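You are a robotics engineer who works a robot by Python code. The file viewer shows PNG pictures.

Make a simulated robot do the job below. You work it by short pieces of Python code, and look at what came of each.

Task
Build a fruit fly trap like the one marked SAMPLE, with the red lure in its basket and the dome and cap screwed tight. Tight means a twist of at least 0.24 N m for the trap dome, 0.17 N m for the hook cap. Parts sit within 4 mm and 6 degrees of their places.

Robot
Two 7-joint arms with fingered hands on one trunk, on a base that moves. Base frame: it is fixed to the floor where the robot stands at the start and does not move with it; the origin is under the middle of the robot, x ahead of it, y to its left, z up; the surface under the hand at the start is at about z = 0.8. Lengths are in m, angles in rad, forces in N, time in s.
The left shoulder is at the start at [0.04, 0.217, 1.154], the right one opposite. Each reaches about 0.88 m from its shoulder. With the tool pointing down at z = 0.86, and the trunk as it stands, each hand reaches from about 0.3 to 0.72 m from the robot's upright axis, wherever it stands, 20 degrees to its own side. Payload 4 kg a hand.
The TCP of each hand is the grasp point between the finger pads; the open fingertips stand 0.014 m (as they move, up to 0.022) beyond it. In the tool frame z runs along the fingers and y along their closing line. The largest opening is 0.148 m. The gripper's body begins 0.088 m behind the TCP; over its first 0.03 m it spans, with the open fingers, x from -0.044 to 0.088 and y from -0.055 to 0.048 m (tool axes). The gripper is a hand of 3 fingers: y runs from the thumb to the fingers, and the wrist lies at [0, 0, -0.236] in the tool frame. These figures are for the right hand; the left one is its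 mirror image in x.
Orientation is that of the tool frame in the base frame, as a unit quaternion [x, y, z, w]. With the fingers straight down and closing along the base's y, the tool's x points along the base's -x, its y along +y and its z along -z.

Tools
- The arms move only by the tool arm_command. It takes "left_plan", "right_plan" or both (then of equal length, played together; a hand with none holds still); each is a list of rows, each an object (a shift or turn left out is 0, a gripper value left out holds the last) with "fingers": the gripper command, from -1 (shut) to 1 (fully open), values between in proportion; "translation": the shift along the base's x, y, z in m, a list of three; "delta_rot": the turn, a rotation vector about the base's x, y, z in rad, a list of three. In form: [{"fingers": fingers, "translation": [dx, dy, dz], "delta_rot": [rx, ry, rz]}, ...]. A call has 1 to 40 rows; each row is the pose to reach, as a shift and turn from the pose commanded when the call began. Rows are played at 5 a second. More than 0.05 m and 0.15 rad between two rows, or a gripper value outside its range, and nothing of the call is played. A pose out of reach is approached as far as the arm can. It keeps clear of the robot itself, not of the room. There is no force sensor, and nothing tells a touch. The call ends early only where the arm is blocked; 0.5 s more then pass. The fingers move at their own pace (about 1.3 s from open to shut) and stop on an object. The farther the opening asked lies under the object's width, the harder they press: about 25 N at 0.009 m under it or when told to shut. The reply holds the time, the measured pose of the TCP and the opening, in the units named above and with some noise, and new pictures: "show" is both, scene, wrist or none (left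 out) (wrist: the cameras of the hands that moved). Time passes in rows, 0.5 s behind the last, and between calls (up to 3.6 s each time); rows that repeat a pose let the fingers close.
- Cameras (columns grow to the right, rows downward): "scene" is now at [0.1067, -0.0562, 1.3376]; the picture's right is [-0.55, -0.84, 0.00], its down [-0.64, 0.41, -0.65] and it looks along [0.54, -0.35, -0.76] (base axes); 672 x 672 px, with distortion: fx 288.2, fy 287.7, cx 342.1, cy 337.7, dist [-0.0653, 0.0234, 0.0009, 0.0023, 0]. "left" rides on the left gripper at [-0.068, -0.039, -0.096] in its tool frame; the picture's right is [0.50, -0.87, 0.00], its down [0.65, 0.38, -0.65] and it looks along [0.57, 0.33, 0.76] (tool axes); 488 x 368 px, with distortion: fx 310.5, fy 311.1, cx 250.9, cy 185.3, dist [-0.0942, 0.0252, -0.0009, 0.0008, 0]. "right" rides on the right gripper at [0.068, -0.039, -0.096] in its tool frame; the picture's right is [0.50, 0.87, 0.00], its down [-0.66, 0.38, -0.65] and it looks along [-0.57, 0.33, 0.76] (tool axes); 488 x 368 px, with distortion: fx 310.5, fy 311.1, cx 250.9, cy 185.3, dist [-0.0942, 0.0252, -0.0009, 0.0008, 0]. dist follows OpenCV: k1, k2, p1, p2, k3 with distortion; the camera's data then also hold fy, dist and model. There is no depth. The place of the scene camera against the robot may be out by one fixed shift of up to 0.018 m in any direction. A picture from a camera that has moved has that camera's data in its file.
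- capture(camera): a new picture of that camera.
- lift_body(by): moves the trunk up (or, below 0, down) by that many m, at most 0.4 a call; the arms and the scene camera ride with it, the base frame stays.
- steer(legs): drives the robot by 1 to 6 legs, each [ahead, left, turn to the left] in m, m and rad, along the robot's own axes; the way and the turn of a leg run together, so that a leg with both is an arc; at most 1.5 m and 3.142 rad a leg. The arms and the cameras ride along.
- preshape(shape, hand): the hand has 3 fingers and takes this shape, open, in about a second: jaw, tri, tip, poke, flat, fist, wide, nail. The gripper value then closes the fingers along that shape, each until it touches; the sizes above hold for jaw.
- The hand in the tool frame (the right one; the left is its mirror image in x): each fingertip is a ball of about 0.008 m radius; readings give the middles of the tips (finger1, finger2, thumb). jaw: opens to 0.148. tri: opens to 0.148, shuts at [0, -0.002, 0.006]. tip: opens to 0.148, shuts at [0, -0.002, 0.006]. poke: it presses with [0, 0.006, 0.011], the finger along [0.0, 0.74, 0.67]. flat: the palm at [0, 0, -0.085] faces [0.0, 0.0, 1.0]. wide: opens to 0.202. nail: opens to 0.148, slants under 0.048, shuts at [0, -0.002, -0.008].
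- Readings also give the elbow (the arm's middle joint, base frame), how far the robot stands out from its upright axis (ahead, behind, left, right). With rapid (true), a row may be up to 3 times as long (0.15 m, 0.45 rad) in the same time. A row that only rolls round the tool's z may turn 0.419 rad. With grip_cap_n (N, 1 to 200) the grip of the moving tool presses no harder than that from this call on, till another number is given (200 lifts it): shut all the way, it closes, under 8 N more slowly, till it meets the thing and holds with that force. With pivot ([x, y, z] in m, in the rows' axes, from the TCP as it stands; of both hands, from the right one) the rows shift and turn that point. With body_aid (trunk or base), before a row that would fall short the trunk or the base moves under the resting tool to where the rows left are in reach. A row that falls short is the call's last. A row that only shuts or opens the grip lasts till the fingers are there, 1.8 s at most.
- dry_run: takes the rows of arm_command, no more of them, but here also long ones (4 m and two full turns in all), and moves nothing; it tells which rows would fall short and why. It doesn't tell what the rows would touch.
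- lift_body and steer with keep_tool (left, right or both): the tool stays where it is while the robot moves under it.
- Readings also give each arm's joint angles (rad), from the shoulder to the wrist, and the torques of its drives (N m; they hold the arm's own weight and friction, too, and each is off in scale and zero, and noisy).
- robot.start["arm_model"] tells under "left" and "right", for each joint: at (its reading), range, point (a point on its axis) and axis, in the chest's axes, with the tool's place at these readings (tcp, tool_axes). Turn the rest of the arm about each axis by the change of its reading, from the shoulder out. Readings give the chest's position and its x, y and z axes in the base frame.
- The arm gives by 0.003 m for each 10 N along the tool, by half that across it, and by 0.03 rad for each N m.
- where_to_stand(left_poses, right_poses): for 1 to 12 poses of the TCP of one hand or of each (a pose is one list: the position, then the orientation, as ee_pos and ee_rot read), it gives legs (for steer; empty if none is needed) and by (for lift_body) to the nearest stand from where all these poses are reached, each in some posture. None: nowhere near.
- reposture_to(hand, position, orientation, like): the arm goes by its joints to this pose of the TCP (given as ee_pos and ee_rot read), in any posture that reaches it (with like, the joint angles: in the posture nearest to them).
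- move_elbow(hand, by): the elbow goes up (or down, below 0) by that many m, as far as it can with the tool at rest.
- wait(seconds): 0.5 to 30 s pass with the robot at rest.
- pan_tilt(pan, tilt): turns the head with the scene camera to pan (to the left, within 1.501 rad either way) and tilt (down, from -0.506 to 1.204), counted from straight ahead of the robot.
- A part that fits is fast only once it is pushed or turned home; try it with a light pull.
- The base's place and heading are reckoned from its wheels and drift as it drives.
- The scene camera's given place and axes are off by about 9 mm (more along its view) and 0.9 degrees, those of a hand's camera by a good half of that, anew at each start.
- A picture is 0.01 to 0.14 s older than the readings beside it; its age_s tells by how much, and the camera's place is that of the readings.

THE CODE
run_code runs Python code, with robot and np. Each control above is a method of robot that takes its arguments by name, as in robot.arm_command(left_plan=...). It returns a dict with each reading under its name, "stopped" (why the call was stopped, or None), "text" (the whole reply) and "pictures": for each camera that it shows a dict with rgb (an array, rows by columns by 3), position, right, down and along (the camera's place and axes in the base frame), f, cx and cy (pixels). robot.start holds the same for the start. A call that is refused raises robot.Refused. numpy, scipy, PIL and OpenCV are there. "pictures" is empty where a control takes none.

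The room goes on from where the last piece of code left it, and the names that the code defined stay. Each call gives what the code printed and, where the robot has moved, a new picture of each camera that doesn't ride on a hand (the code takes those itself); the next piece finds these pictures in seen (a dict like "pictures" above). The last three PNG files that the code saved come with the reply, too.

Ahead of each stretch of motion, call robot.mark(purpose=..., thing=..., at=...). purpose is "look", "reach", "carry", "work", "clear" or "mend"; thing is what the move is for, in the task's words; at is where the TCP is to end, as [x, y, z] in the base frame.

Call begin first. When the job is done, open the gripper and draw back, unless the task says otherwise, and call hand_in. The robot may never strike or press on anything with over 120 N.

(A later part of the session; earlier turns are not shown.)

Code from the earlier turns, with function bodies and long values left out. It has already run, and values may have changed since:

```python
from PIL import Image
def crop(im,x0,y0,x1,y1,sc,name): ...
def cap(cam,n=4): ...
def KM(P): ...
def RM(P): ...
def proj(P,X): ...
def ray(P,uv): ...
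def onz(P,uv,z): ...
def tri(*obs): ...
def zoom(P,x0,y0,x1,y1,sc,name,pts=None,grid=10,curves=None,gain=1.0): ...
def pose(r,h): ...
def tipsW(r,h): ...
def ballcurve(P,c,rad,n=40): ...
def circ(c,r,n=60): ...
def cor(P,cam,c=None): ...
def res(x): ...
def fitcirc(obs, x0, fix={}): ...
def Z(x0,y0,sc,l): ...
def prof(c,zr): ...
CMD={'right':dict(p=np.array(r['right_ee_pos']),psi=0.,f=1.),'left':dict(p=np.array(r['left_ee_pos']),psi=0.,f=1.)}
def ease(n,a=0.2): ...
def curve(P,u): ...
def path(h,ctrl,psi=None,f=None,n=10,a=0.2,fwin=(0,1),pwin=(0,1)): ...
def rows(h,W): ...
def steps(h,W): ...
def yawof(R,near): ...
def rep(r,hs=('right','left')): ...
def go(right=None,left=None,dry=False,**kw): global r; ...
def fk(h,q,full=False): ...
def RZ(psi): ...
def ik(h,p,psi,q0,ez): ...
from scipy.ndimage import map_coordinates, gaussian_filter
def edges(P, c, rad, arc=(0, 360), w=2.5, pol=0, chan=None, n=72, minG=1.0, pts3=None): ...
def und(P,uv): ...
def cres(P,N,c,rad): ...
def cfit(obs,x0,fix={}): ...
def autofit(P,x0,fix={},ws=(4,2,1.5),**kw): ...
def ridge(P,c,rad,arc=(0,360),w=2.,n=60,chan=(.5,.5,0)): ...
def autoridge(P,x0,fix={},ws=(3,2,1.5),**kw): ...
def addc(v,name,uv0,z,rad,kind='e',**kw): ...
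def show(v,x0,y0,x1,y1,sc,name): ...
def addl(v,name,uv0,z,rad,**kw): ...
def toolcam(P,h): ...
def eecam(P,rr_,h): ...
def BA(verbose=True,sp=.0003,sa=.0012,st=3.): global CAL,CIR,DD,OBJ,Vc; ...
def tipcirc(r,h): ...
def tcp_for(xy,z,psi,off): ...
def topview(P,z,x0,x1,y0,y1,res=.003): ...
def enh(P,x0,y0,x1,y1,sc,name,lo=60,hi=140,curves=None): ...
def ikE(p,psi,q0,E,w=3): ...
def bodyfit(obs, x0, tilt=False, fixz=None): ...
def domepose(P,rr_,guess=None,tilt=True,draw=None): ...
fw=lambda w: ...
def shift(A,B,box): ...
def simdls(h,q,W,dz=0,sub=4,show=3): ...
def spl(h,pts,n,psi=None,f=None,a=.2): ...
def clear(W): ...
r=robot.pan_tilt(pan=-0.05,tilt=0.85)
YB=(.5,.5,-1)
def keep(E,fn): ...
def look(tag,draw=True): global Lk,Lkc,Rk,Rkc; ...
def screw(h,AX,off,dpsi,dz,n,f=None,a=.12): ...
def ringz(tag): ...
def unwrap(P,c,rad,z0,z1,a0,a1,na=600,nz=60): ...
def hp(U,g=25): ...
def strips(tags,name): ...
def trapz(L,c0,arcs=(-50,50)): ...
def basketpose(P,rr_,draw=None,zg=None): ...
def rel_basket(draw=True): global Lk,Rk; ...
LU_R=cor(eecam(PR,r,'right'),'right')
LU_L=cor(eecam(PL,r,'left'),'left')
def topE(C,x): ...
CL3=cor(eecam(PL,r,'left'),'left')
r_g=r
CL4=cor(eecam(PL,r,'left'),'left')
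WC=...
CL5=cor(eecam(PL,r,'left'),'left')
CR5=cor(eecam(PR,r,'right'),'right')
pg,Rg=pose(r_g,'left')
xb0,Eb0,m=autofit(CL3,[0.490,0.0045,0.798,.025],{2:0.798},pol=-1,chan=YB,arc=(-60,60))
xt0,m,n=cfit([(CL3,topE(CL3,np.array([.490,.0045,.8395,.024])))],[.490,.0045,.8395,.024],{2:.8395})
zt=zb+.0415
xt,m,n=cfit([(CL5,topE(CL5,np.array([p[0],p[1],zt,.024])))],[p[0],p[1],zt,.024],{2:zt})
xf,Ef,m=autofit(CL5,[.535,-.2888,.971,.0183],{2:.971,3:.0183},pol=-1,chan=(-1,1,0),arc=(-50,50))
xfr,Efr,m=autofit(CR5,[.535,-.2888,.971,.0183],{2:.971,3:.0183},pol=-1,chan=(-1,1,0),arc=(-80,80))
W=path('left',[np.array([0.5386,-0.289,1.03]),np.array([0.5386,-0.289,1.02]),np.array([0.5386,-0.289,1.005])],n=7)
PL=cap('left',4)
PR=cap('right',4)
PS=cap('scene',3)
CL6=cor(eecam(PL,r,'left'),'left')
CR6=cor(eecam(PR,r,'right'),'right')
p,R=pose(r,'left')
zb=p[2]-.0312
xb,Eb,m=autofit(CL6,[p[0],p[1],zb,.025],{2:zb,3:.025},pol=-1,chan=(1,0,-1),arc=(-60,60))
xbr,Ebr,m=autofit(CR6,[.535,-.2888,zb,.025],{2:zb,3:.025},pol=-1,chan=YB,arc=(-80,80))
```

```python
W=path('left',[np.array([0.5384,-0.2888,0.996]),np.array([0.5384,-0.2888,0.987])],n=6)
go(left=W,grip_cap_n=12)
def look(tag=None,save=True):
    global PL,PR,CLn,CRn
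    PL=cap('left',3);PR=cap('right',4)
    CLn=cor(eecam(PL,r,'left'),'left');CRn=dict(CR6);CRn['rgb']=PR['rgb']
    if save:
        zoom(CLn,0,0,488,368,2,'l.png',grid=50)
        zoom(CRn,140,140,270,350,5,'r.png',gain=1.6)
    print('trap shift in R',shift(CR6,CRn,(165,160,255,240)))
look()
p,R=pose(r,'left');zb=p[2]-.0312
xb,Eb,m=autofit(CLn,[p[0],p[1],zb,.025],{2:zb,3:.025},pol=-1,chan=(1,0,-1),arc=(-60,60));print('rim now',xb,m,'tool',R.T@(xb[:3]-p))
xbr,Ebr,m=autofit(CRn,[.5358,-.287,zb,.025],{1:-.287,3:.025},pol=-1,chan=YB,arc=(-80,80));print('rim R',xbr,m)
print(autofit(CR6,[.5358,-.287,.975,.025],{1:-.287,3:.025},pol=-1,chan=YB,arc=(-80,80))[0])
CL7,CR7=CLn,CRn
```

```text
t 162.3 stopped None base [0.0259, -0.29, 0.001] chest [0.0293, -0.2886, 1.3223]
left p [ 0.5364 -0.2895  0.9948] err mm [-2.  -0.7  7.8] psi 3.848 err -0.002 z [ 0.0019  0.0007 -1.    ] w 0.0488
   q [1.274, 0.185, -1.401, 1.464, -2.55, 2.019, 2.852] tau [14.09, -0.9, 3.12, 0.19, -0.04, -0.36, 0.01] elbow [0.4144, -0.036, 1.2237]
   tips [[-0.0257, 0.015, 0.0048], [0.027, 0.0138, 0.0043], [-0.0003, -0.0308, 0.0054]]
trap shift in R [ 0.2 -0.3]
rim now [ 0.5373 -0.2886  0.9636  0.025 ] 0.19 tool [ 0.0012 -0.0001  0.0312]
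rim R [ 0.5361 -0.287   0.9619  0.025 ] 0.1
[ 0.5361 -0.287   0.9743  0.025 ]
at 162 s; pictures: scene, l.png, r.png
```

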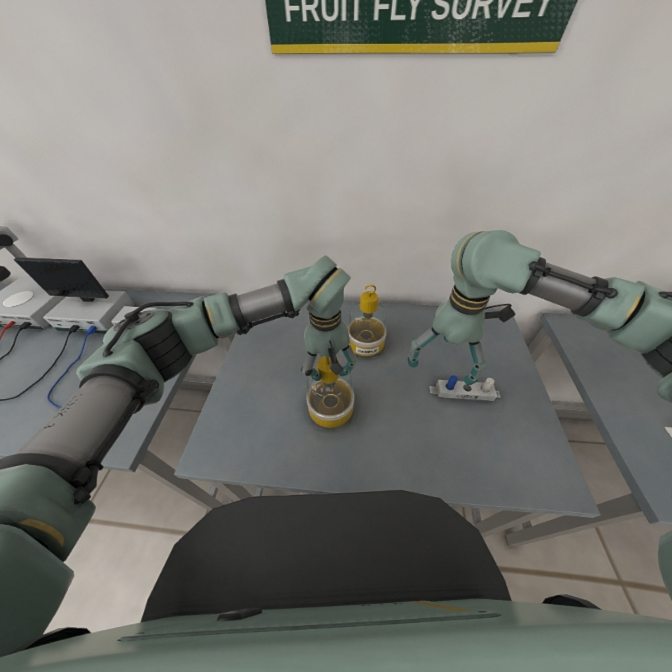

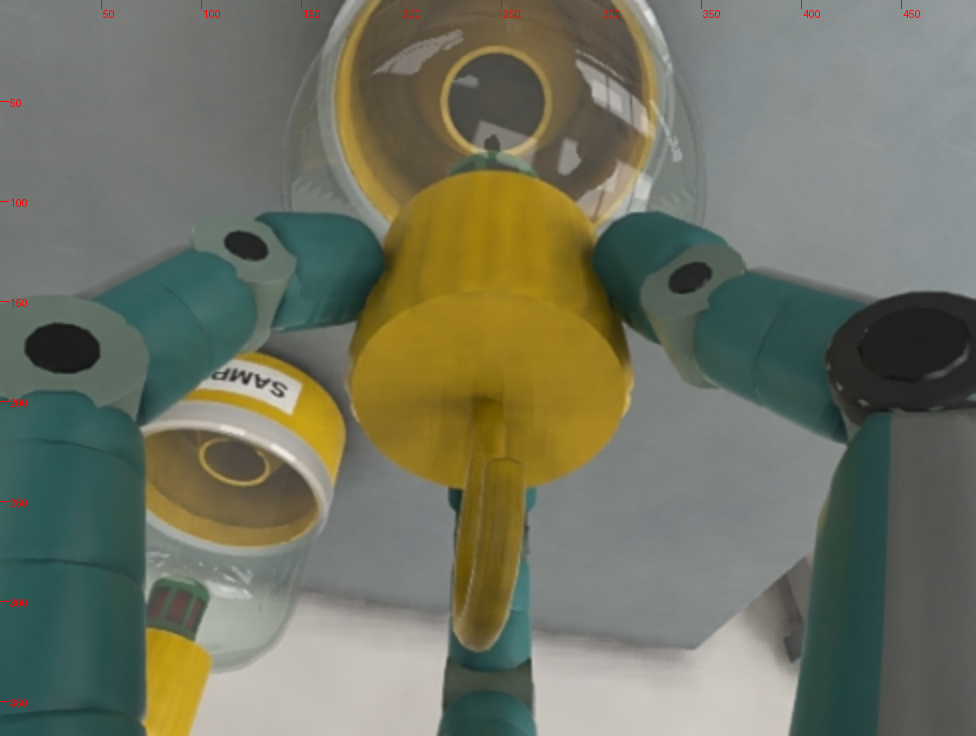

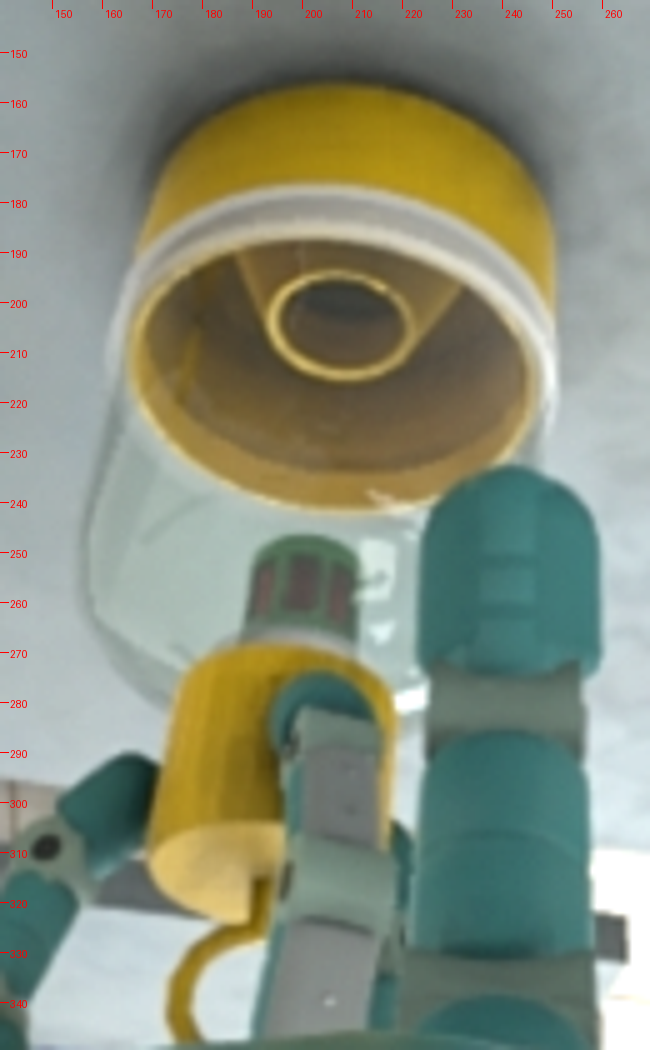

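```python
OFF=np.array([0.0006,0.0]);c=CMD['left'];AXC=c['p'][:2]+(RZ(c['psi'])@np.r_[OFF,0])[:2]
robot.mark(purpose='work',thing='hook cap',at=[0.5384,-0.2888,0.985])
W=screw('left',AXC,OFF,-2.4,-0.0018,12)
print(steps('left',W))
```

```text
(np.float64(0.00021536784502945033), np.float64(0.22441558441558485))
at 162 s; pictures: none, as the robot has not moved
```

```python
W=screw('left',AXC,OFF,-2.4,-0.0018,19)
print(steps('left',W))
go(left=W,grip_cap_n=20)
look()
def rimR(C):
    x,E,m=autofit(C,[.5361,-.287,.960,.025],{1:-.287,3:.025},pol=-1,chan=YB,arc=(-80,80));return np.round(x,4),m,len(E)
print(rimR(CRn));CL8,CR8=CLn,CRn
```

```text
(np.float64(0.00013753747971008822), np.float64(0.14324607329842953))
t 166.8 stopped None base [0.0259, -0.29, 0.001] chest [0.0289, -0.2883, 1.3222]
left p [ 0.5365 -0.2885  0.9926] err mm [-2.4 -0.7  7.4] psi 1.453 err 0.003 z [ 0.0042 -0.0017 -1.    ] w 0.0488
   q [1.494, 0.185, -1.756, 1.466, -2.117, 1.627, 0.691] tau [14.29, 0.09, 3.32, -1.29, -0.24, -0.58, -0.09] elbow [0.4274, -0.0326, 1.2861]
   tips [[-0.0257, 0.015, 0.0048], [0.0252, 0.0134, 0.0057], [-0.0003, -0.0308, 0.0054]]
trap shift in R [-1.14 -0.37]
(array([ 0.5377, -0.287 ,  0.9608,  0.025 ]), 0.11, 28)
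at 167 s; pictures: scene, l.png, r.png
```

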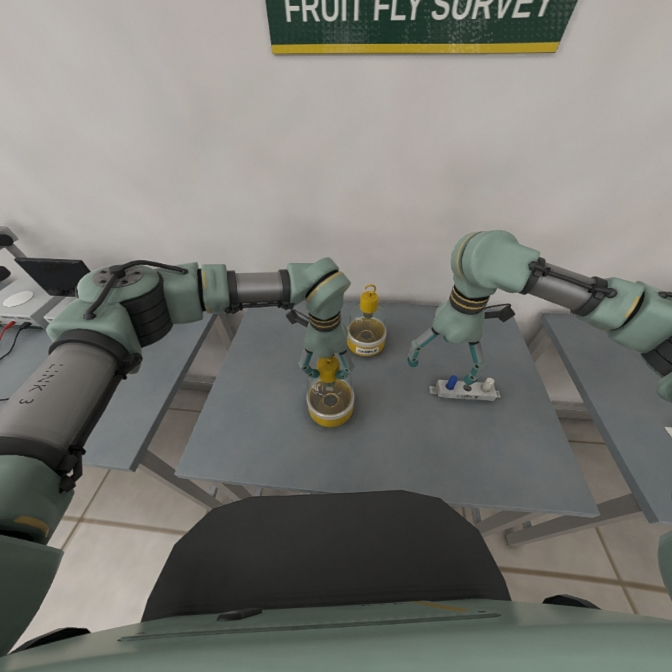

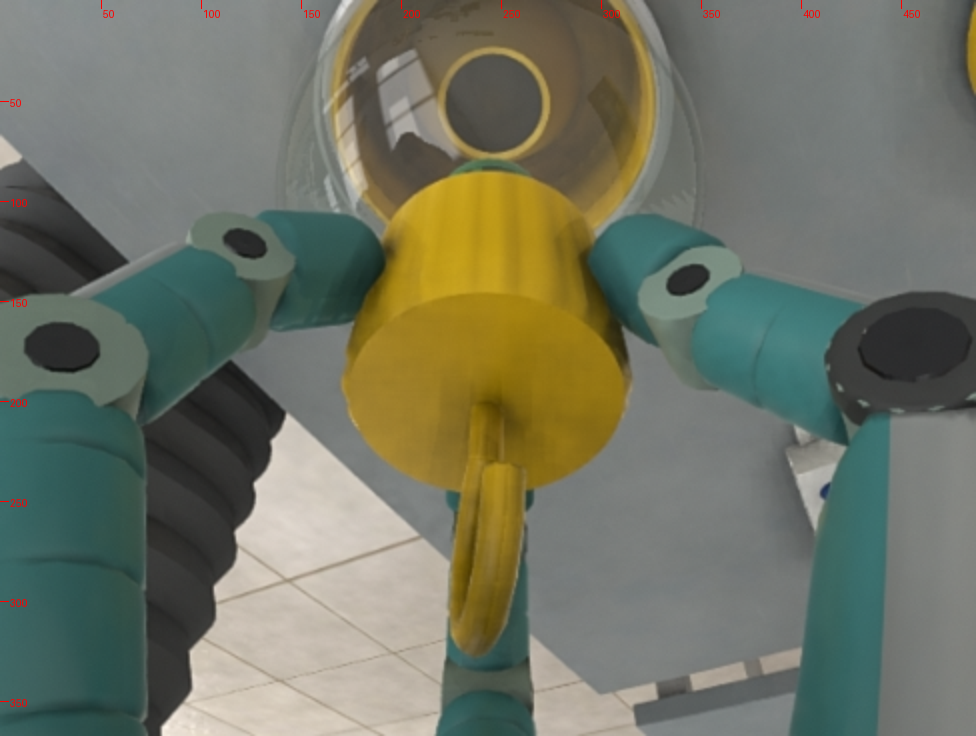

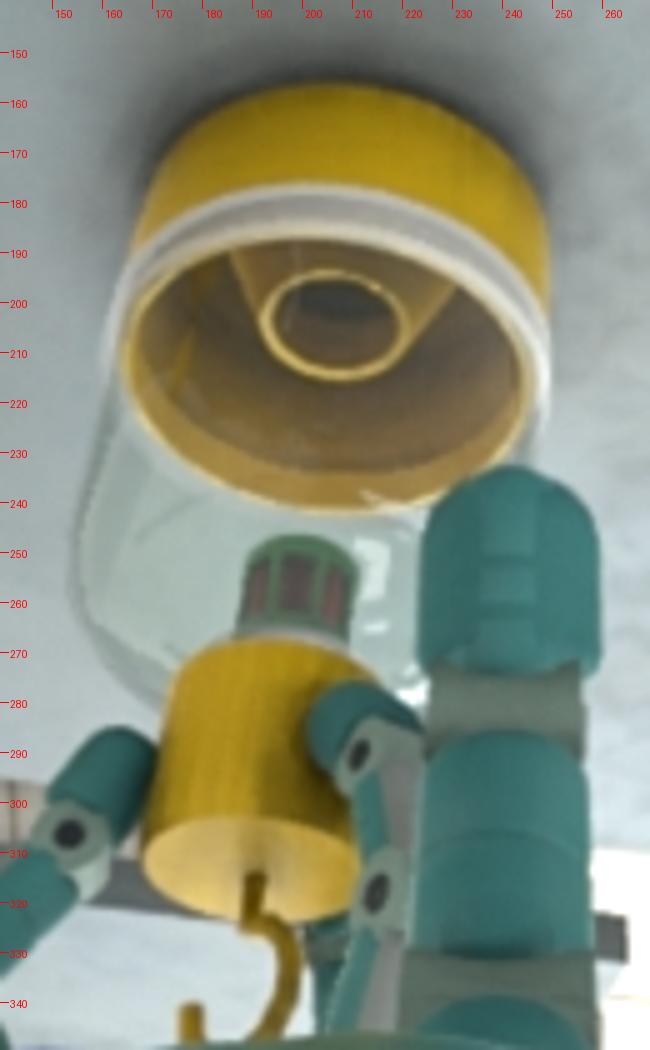

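```python
W=screw('left',AXC,OFF,-2.0,-0.0018,16)
print(steps('left',W))
go(left=W,grip_cap_n=20)
look()
print(rimR(CRn));CL9,CR9=CLn,CRn
```

```text
(np.float64(0.00015356959008065488), np.float64(0.1420118343195267))
t 170.3 stopped None base [0.0259, -0.29, 0.001] chest [0.03, -0.288, 1.3208]
left p [ 0.539  -0.2881  0.9912] err mm [-0.4  0.6  7.8] psi -0.547 err 0.003 z [ 0.0058 -0.0016 -1.    ] w 0.0488
   q [1.604, 0.152, -1.932, 1.454, -1.915, 1.44, -1.241] tau [13.39, -2.08, 3.39, -0.94, 0.22, -0.8, -0.04] elbow [0.4306, -0.0445, 1.3227]
   tips [[-0.0257, 0.015, 0.0048], [0.026, 0.0138, 0.005], [-0.0003, -0.0308, 0.0054]]
trap shift in R [-2.29 -1.05]
(array([ 0.5387, -0.287 ,  0.9587,  0.025 ]), 0.35, 32)
at 170 s; pictures: scene, l.png, r.png
```

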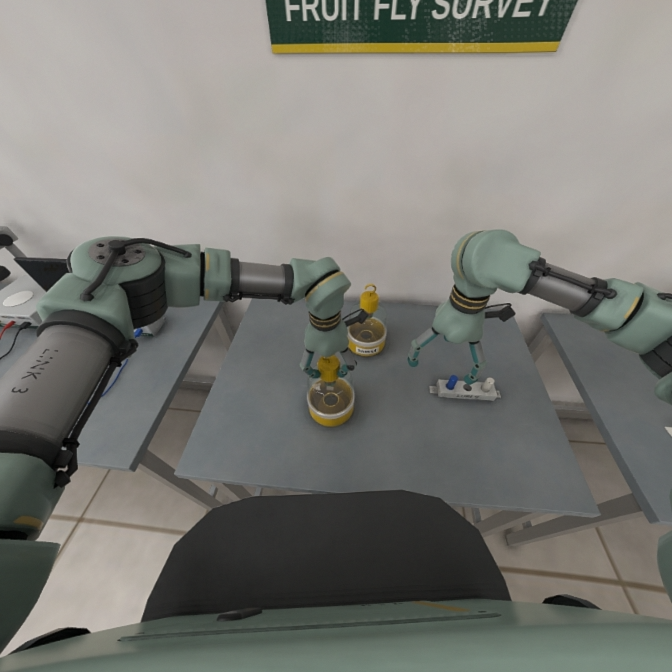

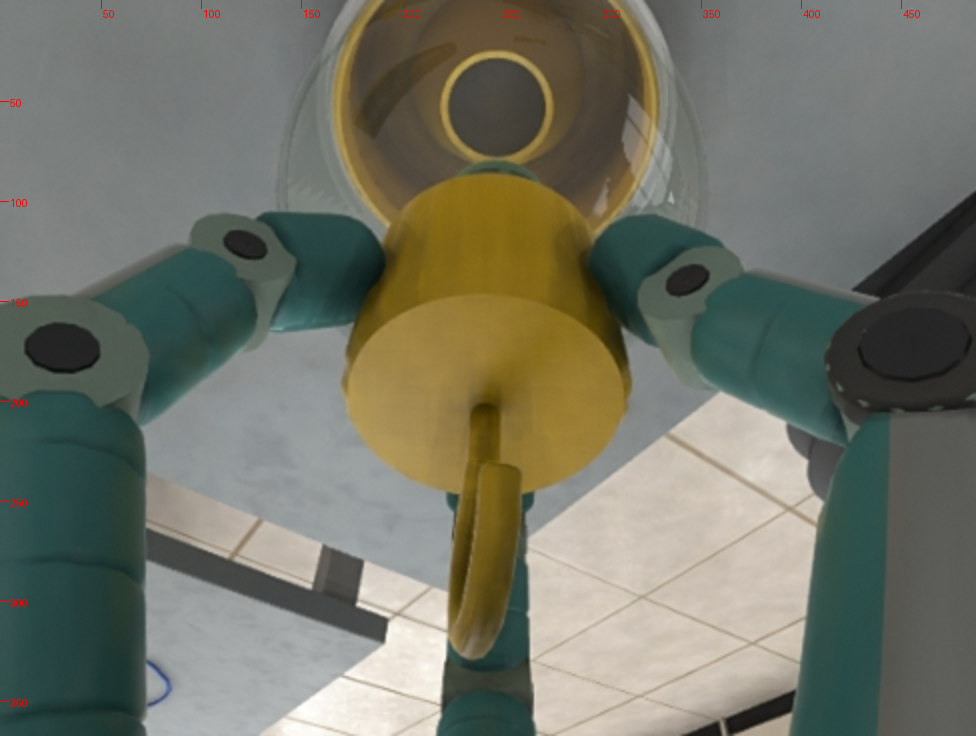

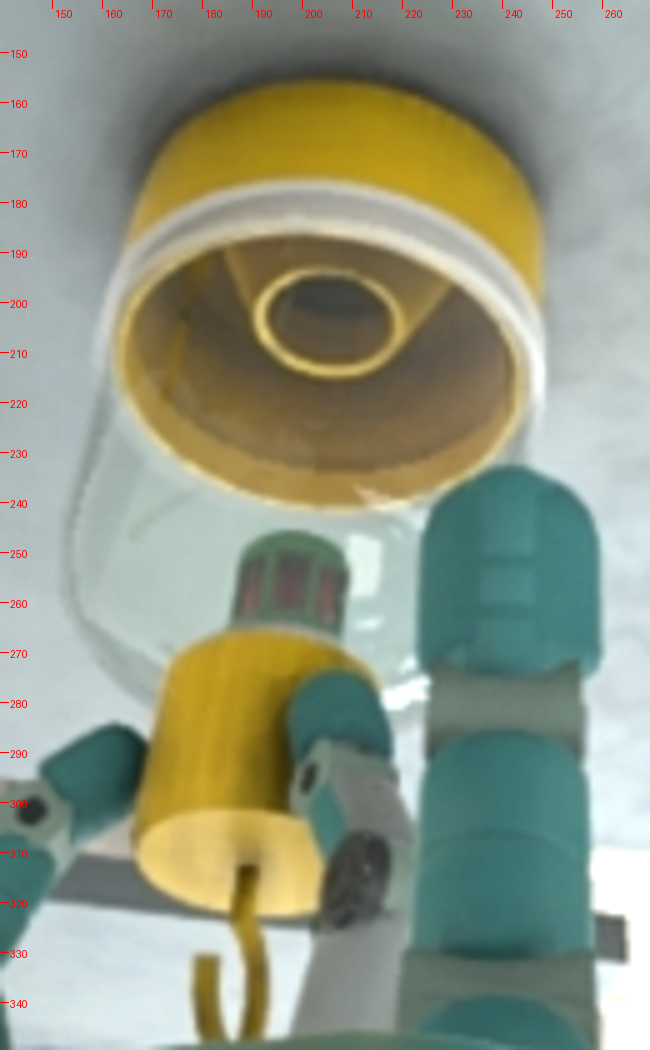

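```python
c=CMD['left'];p0=c['p'].copy()
W=[(p0+[0,0,-0.0055*k/3],c['psi']-0.02*k,c['f']) for k in (1,2,3)]
W+=[(p0+[0,0,-0.0055-0.0003*u],c['psi']-0.06-0.54*u,c['f']) for u in np.linspace(0,1,7)[1:]]
print(steps('left',W))
go(left=W,grip_cap_n=25)
look()
print(rimR(CRn));CL10,CR10=CLn,CRn
```

```text
(np.float64(0.0018333333333333535), np.float64(0.09000000000000008))
t 172.7 stopped None base [0.0259, -0.2901, 0.001] chest [0.0289, -0.2891, 1.3205]
left p [ 0.5391 -0.2891  0.9908] err mm [-0.3 -0.4 13.2] psi -1.148 err 0.002 z [ 0.005  -0.0033 -1.    ] w 0.0496
   q [1.628, 0.138, -1.983, 1.447, -1.857, 1.386, -1.833] tau [9.22, -0.56, -0.17, -0.43, 0.12, -0.49, -0.11] elbow [0.4284, -0.0483, 1.3307]
   tips [[-0.0251, 0.0156, 0.0041], [0.0257, 0.0134, 0.004], [0.0005, -0.0301, 0.004]]
trap shift in R [-2.34 -0.97]
(array([ 0.5399, -0.287 ,  0.9589,  0.025 ]), 0.1, 32)
at 173 s; pictures: scene, l.png, r.png
```

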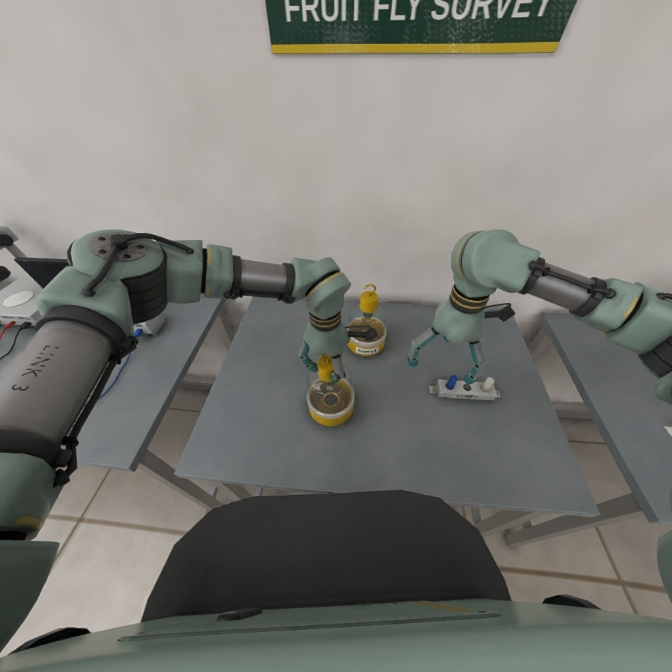

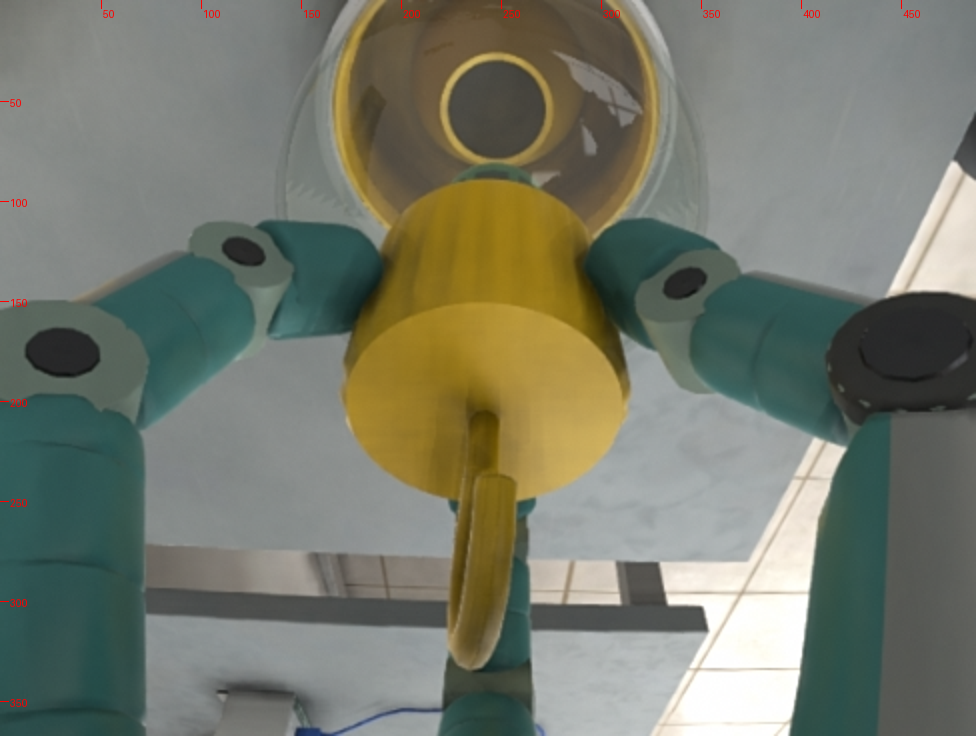

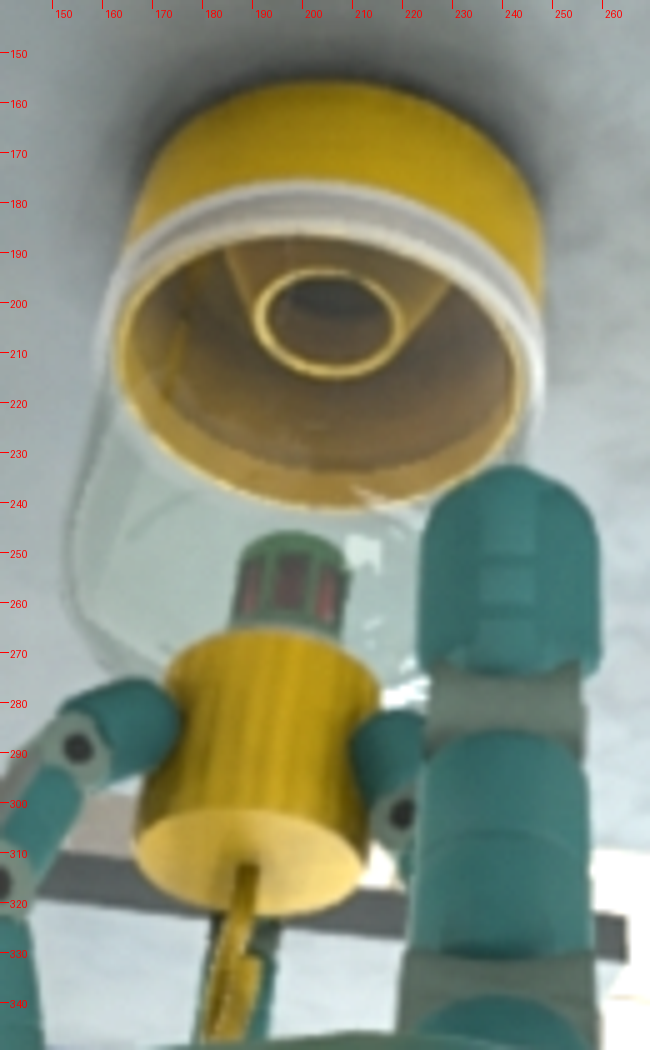

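```python
c=CMD['left'];p0=c['p'].copy()
W=[(p0+[0,0,-0.0003*u],c['psi']-0.45*u,c['f']) for u in np.linspace(0,1,6)[1:]]
go(left=W,grip_cap_n=25)
look()
print(rimR(CRn));CL11,CR11=CLn,CRn
```

```text
t 174.1 stopped None base [0.0259, -0.29, 0.001] chest [0.0287, -0.2892, 1.3205]
left p [ 0.5391 -0.2892  0.9906] err mm [-0.3 -0.5 13.3] psi -1.602 err -0.002 z [ 0.0084 -0.003  -1.    ] w 0.0497
   q [1.649, 0.127, -2.016, 1.45, -1.822, 1.351, -2.272] tau [9.85, -0.52, -0.14, -1.76, -0.11, -0.71, 0.0] elbow [0.43, -0.053, 1.3353]
   tips [[-0.0251, 0.0156, 0.0041], [0.0257, 0.0134, 0.004], [0.0005, -0.0301, 0.004]]
trap shift in R [-2.5  -1.08]
(array([ 0.5403, -0.287 ,  0.9584,  0.025 ]), 0.1, 29)
at 174 s; pictures: scene, l.png, r.png
```

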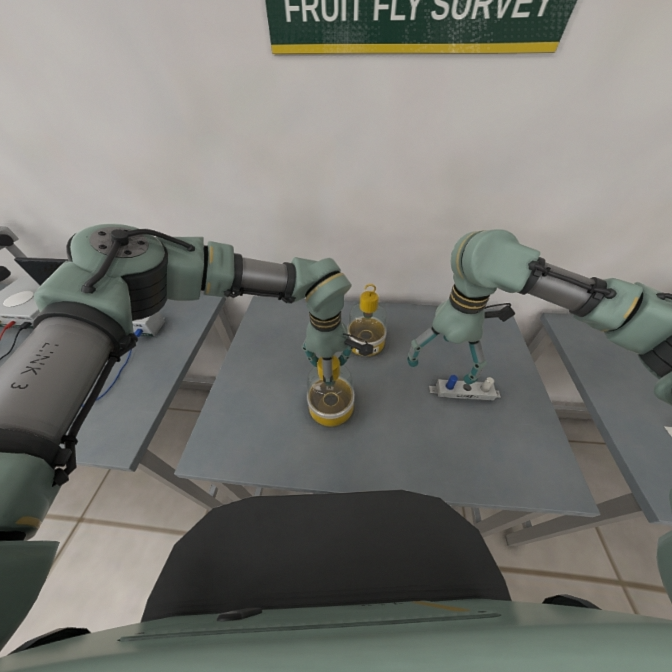

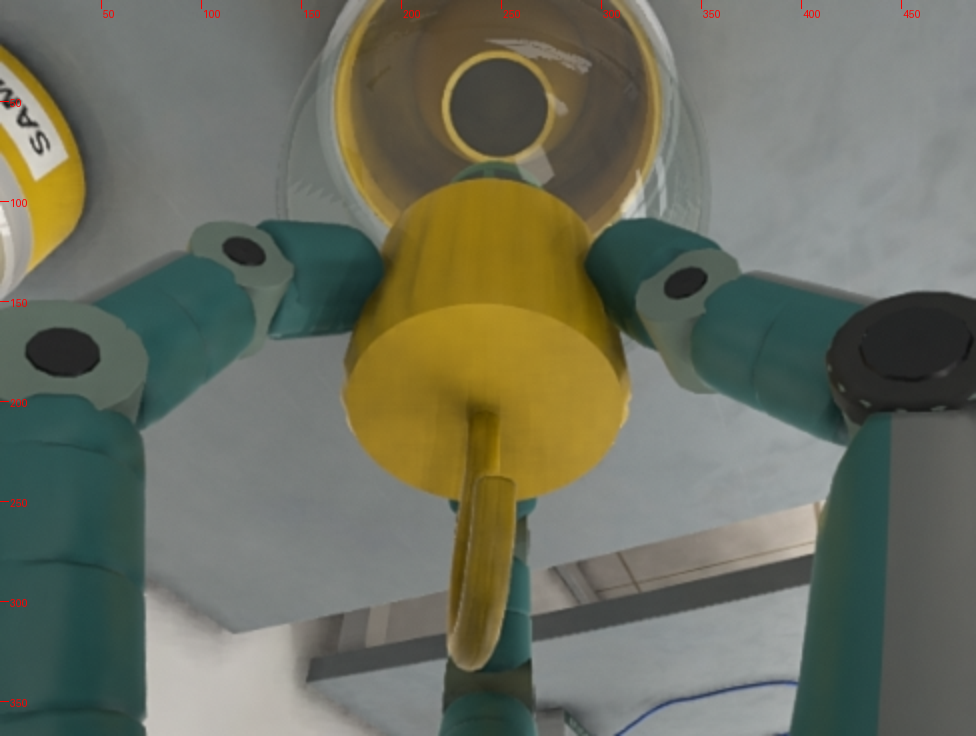

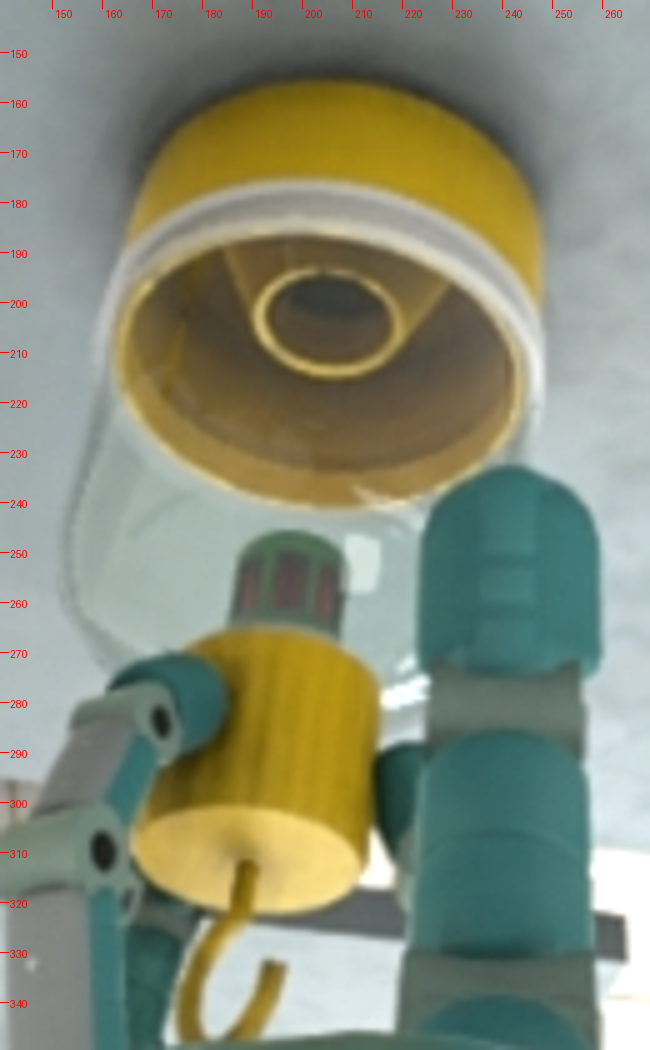

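```python
c=CMD['left'];p0=c['p'].copy()
W=[(p0+[0,0,-0.0003*u],c['psi']-0.62*u,c['f']) for u in np.linspace(0,1,7)[1:]]
go(left=W,dry=True)
go(left=W,grip_cap_n=25)
look()
print(rimR(CRn));CL12,CR12=CLn,CRn
print([l for l in r['text'].split('\n') if 'allow' in l])
```

```text
left (np.float64(4.999999999999449e-05), np.float64(0.1033333333333335))
every row is in reach
left fingertips at the last pose, as now bent (base frame): [[0.535, -0.319, 0.975], [0.564, -0.277, 0.975], [0.514, -0.271, 0.975]]
t 175.7 stopped None base [0.0259, -0.29, 0.001] chest [0.0287, -0.2888, 1.3206]
left p [ 0.5385 -0.289   0.9895] err mm [-0.9 -0.3 12.5] psi -2.220 err 0.000 z [ 0.0062 -0.0036 -1.    ] w 0.0502
   q [1.67, 0.115, -2.054, 1.447, -1.775, 1.312, -2.883] tau [8.82, -1.92, 0.24, -0.79, -0.09, -0.74, -0.05] elbow [0.4318, -0.0535, 1.3422]
   tips [[-0.0251, 0.0156, 0.0041], [0.0272, 0.0142, 0.0037], [0.0005, -0.0301, 0.004]]
trap shift in R [-2.37 -1.07]
(array([ 0.54 , -0.287,  0.958,  0.025]), 0.11, 32)
["left joints allow a turn about the tool's z of: [0.0, -6.283]"]
at 176 s; pictures: scene, l.png, r.png
```

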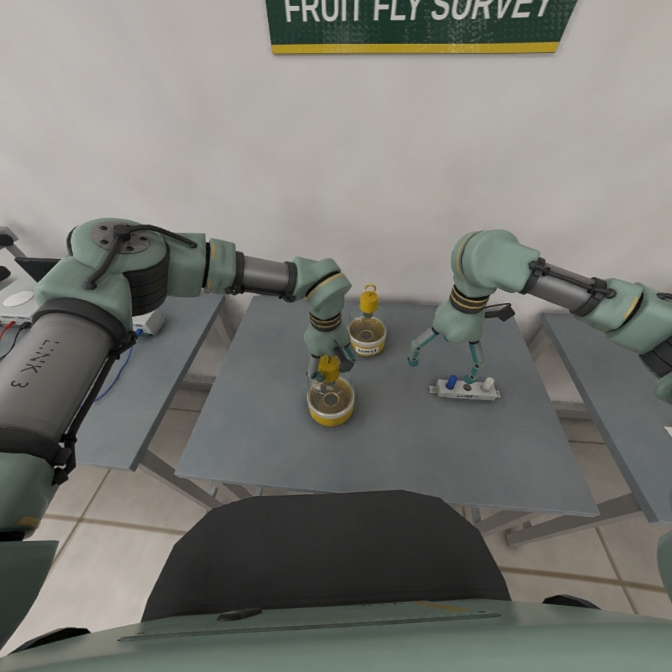

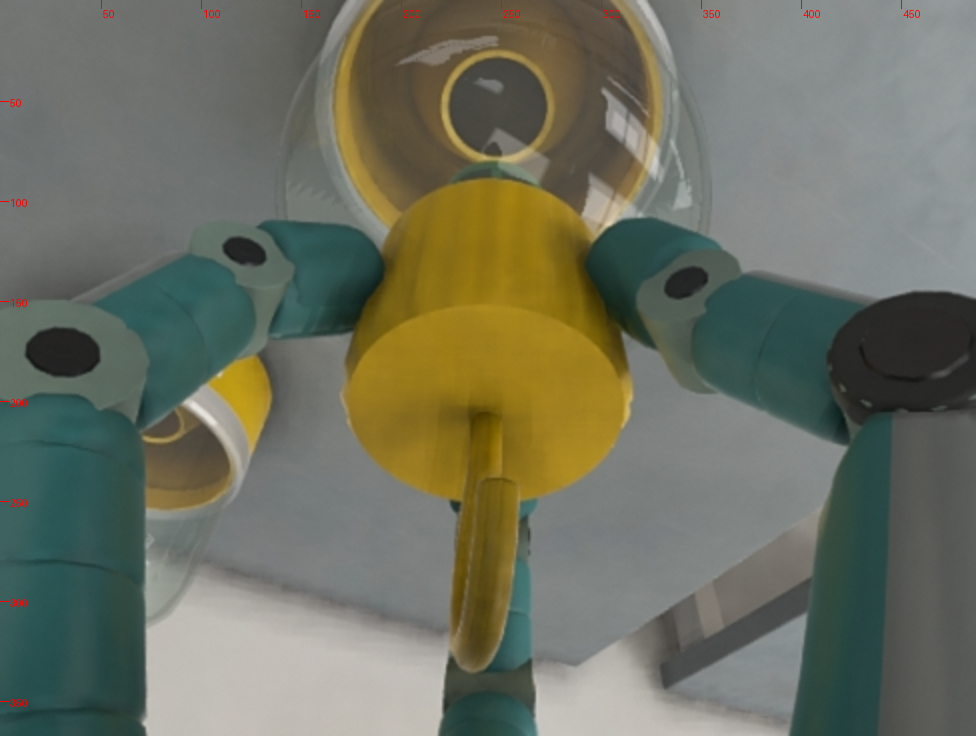

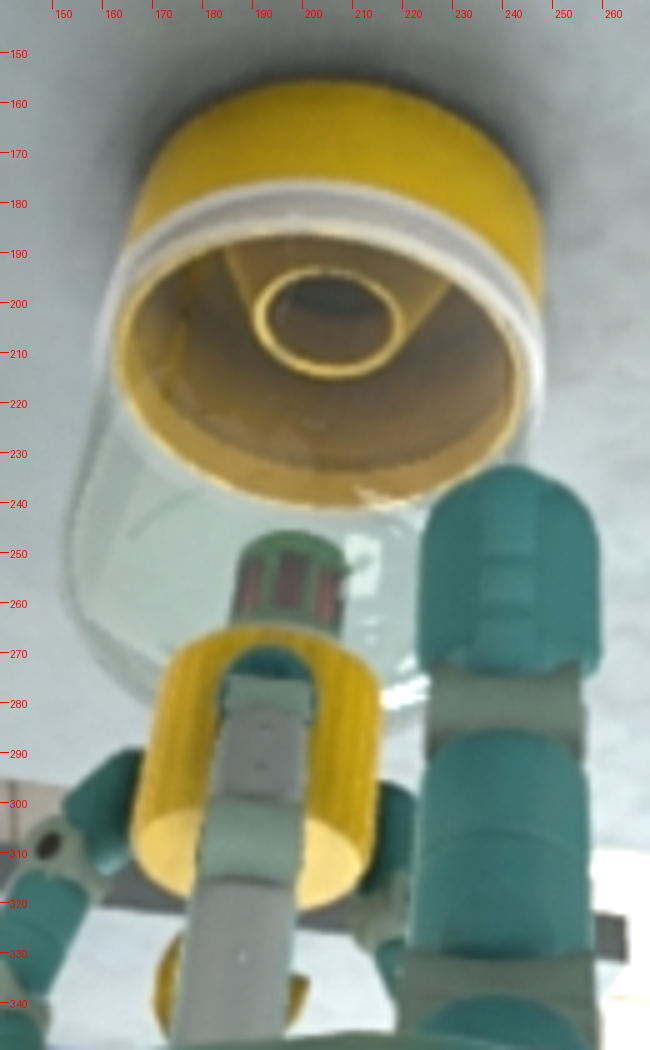

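```python
def capheights(C,ax,tag):
    # foot of basket and cap rim, both near arcs, on one axis taken from the yellow base
    xb,E,m=autofit(C,[ax[0],ax[1],0.798,RB],{2:0.798,3:RB},pol=-1,chan=YB,arc=(-70,70))
    return xb,m,len(E)
for nm,C,ax in (('CL5',CL5,(0.769,-0.410)),('LU_R',LU_R,(0.769,-0.410)),('LU_L',LU_L,(0.769,-0.410)),('CR12',CR12,(0.540,-0.288)),('CR7',CR7,(0.536,-0.287))):
    try:
        xr,E,m=autofit(C,[ax[0],ax[1],0.957,.025],{2:.957,3:.025},pol=-1,chan=YB,arc=(-75,75),ws=(5,3,1.5))
        xf,Ef,mf=autofit(C,[xr[0],xr[1],0.925,.0125],{0:xr[0],1:xr[1],3:.0125},pol=-1,chan=(-1,1,0),arc=(-60,60),ws=(4,2,1.5),minG=.5)
        print(nm,'rim',np.round(xr,4),m,len(E),'foot',np.round(xf,4),mf,len(Ef),'diff mm',round((xr[2]-xf[2])*1e3,2))
        if nm in('LU_R','LU_L','CR12'):
            u=proj(C,xr[:3])[0].astype(int)
            zoom(C,u[0]-35,u[1]-45,u[0]+35,min(368,u[1]+45),9,nm+'.png',curves=[proj(C,circ(xr[:3],xr[3],30)),proj(C,circ(xf[:3],xf[3],20))],gain=1.4)
    except Exception as e: print(nm,e)
```

```text
CL5 rim [ 0.7701 -0.4088  0.957   0.025 ] 0.11 30 foot [ 0.7701 -0.4088  0.9235  0.0125] 0.2 24 diff mm 33.51
LU_R rim [ 0.7719 -0.4096  0.957   0.025 ] 0.09 30 foot [ 0.7719 -0.4096  0.9234  0.0125] 0.09 24 diff mm 33.6
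LU_L rim [ 0.7683 -0.4083  0.957   0.025 ] 0.21 30 foot [ 0.7683 -0.4083  0.9234  0.0125] 0.1 24 diff mm 33.61
CR12 rim [ 0.5401 -0.2856  0.957   0.025 ] 0.11 30 foot [ 0.5401 -0.2856  0.9187  0.0125] 0.15 20 diff mm 38.34
CR7 rim [ 0.5368 -0.2799  0.957   0.025 ] 0.1 30 foot [ 0.5368 -0.2799  0.93    0.0125] 0.44 3 diff mm 26.98
at 176 s; pictures: LU_R.png, LU_L.png, CR12.png
```

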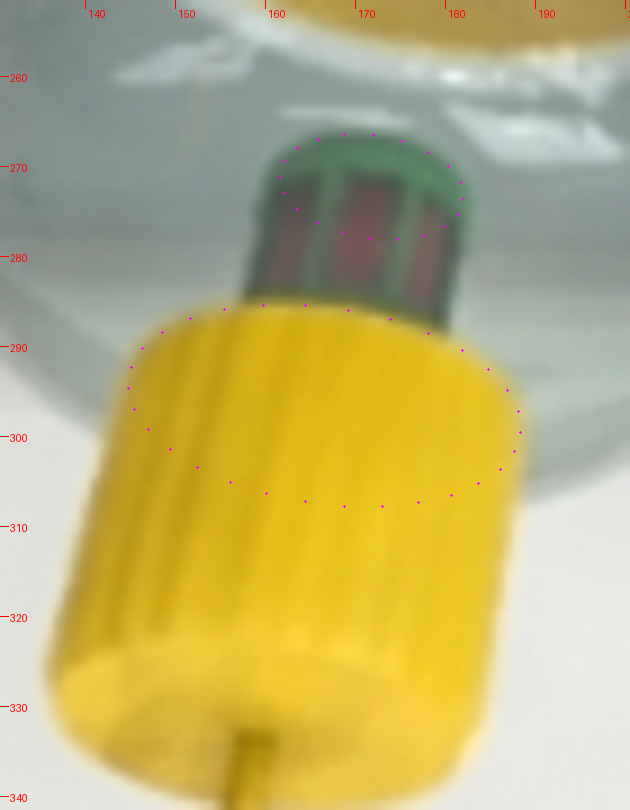

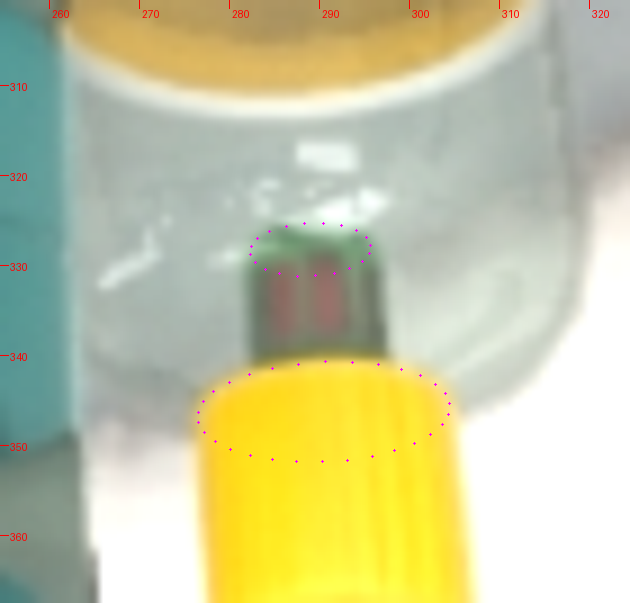

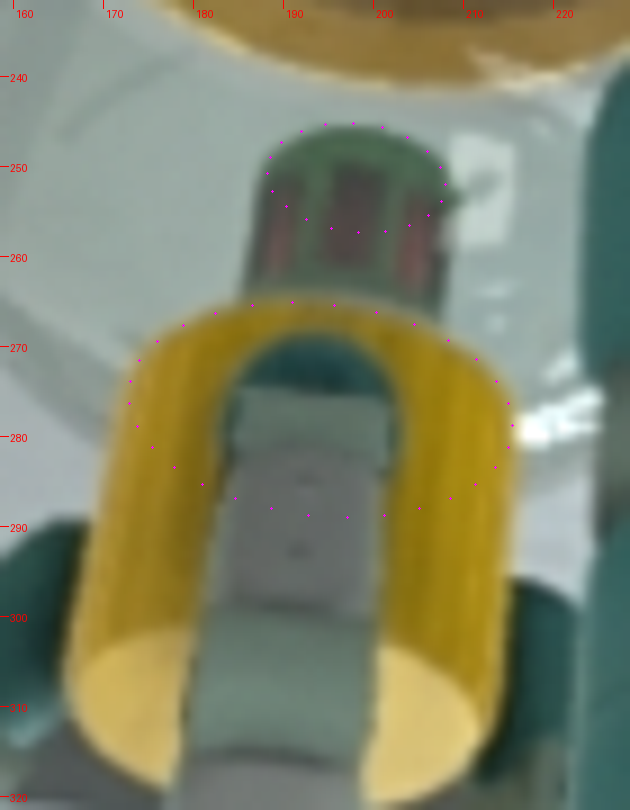

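```python
def prof(C,ax,z0,z1,rad,chan,wid=.004,n=200):
    d=C['position'][:2]-np.array(ax);d/=np.linalg.norm(d);t=np.array([-d[1],d[0]])
    g=C['rgb'].astype(float)@np.array(chan,float);zs=np.linspace(z0,z1,n);out=np.zeros(n)
    for s in np.linspace(-wid,wid,9):
        xy=np.array(ax)+t*s+d*np.sqrt(rad**2-s**2);uv=proj(C,np.c_[np.tile(xy,(n,1)),zs]);out+=map_coordinates(g,uv.T[::-1],order=1)
    return zs,out/9
def half(zs,v):
    lo,hi=v[:25].mean(),v[-25:].mean();m=(lo+hi)/2;i=np.argmax((v-m)*np.sign(hi-lo)>0);return zs[i]
import matplotlib
```

```text
Traceback (most recent call last):
  File "code109", line 9, in <module>
    import matplotlib
ModuleNotFoundError: No module named 'matplotlib'
at 176 s; pictures: none, as the robot has not moved
```

```python
def meas(C,ax0):
    xr,E,m=autofit(C,[ax0[0],ax0[1],0.958,.025],{1:ax0[1],3:.025},pol=-1,chan=YB,arc=(-75,75),ws=(5,3,1.5))
    ax=xr[:2]
    zr=half(*prof(C,ax,xr[2]-.005,xr[2]+.004,.025,YB))
    zf=half(*prof(C,ax,0.916,0.928,.0125,(1,1,1)))
    zf2=half(*prof(C,ax,0.916,0.928,.0125,(-1,1,0)))
    return np.round([ax[0],zr,zf,zf2,(zr-zf)*1e3,(zr-zf2)*1e3],4)
for k,(C,a) in enumerate(((CR7,0),(CR8,2.4),(CR9,4.4),(CR10,5.0),(CR11,5.45),(CR12,6.07))):
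    print(a,meas(C,(0.538,-0.288)))
for nm,C,ax in (('CL5',CL5,(0.7701,-0.4088)),('LU_R',LU_R,(0.7719,-0.4096)),('LU_L',LU_L,(0.7683,-0.4083))):
    zr=half(*prof(C,ax,0.952,0.961,.025,YB));zf=half(*prof(C,ax,0.918,0.930,.0125,(1,1,1)));zf2=half(*prof(C,ax,0.918,0.930,.0125,(-1,1,0)))
    print(nm,np.round([zr,zf,zf2,(zr-zf)*1e3,(zr-zf2)*1e3],4))
ims=[]
for C in (CR6,CR7,CR8,CR9,CR12):
    ims.append(np.array(Image.fromarray(np.clip(C['rgb'][235:330,160:225]*1.5,0,255).astype(np.uint8)).resize((65*5,95*5),Image.BICUBIC)))
Image.fromarray(np.hstack(ims)).save('r.png')
```

```text
0 [ 0.536   0.9627  0.9221  0.9194 40.5983 43.3119]
2.4 [ 0.5375  0.9617  0.9222  0.9195 39.4604 42.1739]
4.4 [ 0.5387  0.9598  0.9213  0.9184 38.4624 41.3569]
5.0 [ 0.5398  0.9595  0.9215  0.9188 37.9935 40.7071]
5.45 [ 0.5402  0.9591  0.9212  0.9182 37.9233 40.9384]
6.07 [ 0.5399  0.9577  0.9212  0.9185 36.5636 39.2772]
CL5 [ 0.9569  0.9232  0.9226 33.6834 34.3467]
LU_R [ 0.9569  0.9231  0.9219 33.8191 34.9648]
LU_L [ 0.9567  0.9256  0.922  31.0603 34.6181]
at 176 s; pictures: r.png
```

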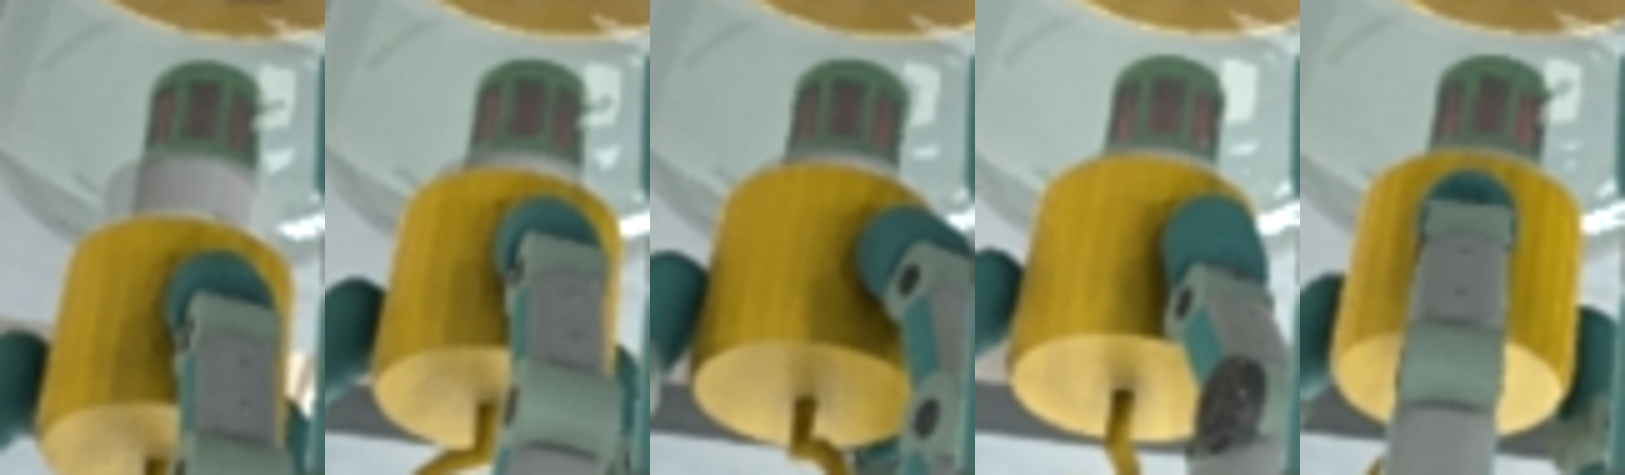

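```python
def rewind(zc,psi_to,xy=None):
    c=CMD['left'];p0=c['p'].copy();p1=np.r_[p0[:2] if xy is None else xy,zc]
    W=[(p0+(p1-p0)*u,c['psi'],c['f']) for u in (.5,1)]
    W+=[(p1,c['psi'],fw(.068))]
    d=psi_to-c['psi'];n=int(np.ceil(abs(d)/0.40/0.86))
    W+=[(p1,c['psi']+d*u,fw(.068)) for u in ease(n,.14)]
    return W
W=rewind(0.9872,3.85)
print(len(W),steps('left',W));go(left=W,dry=True)
```

```text
21 (np.float64(0.005099999999999993), np.float64(0.38981651376146864))
left (np.float64(0.005099999999999993), np.float64(0.38981651376146864))
every row is in reach
left fingertips at the last pose, as now bent (base frame): [[0.529, -0.318, 0.985], [0.567, -0.282, 0.985], [0.518, -0.266, 0.985]]
at 176 s; pictures: scene
```

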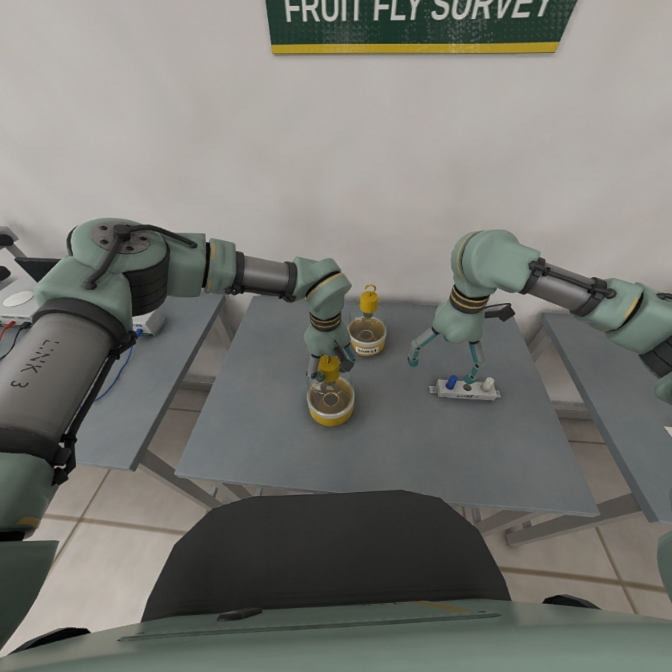

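```python
robot.mark(purpose='work',thing='hook cap',at=[0.5394,-0.2887,0.987])
W=rewind(0.9872,3.55)
go(left=W,grip_cap_n=25)
look()
print(meas(CRn,(0.538,-0.288)));CL13,CR13=CLn,CRn
p,R=pose(r,'left')
xt,m,n=cfit([(CLn,topE(CLn,np.array([p[0],p[1],1.0,.024])))],[p[0],p[1],1.0,.024],{3:.024});print('top',xt,m,n,'rel',xt[:3]-p)
```

```text
t 180.9 stopped None base [0.0259, -0.2901, 0.001] chest [0.0316, -0.2884, 1.3179]
left p [ 0.5369 -0.2885  0.989 ] err mm [-2.5  0.2  1.8] psi 3.552 err 0.002 z [-0.0035 -0.0028 -1.    ] w 0.0679
   q [1.318, 0.192, -1.475, 1.464, -2.45, 1.932, 2.615] tau [17.87, -0.13, 6.25, 1.39, 0.03, 0.04, 0.08] elbow [0.417, -0.0322, 1.2341]
   tips [[-0.0363, 0.0202, 0.006], [0.036, 0.0206, 0.0062], [0.0001, -0.0418, 0.0063]]
trap shift in R [-1.72 -0.65]
[ 0.5386  0.9595  0.9222  0.9194 37.3673 40.1411]
top [ 0.5355 -0.2882  1.0027  0.024 ] 0.16 6 rel [-0.0014  0.0003  0.0137]
at 181 s; pictures: scene, l.png, r.png
```

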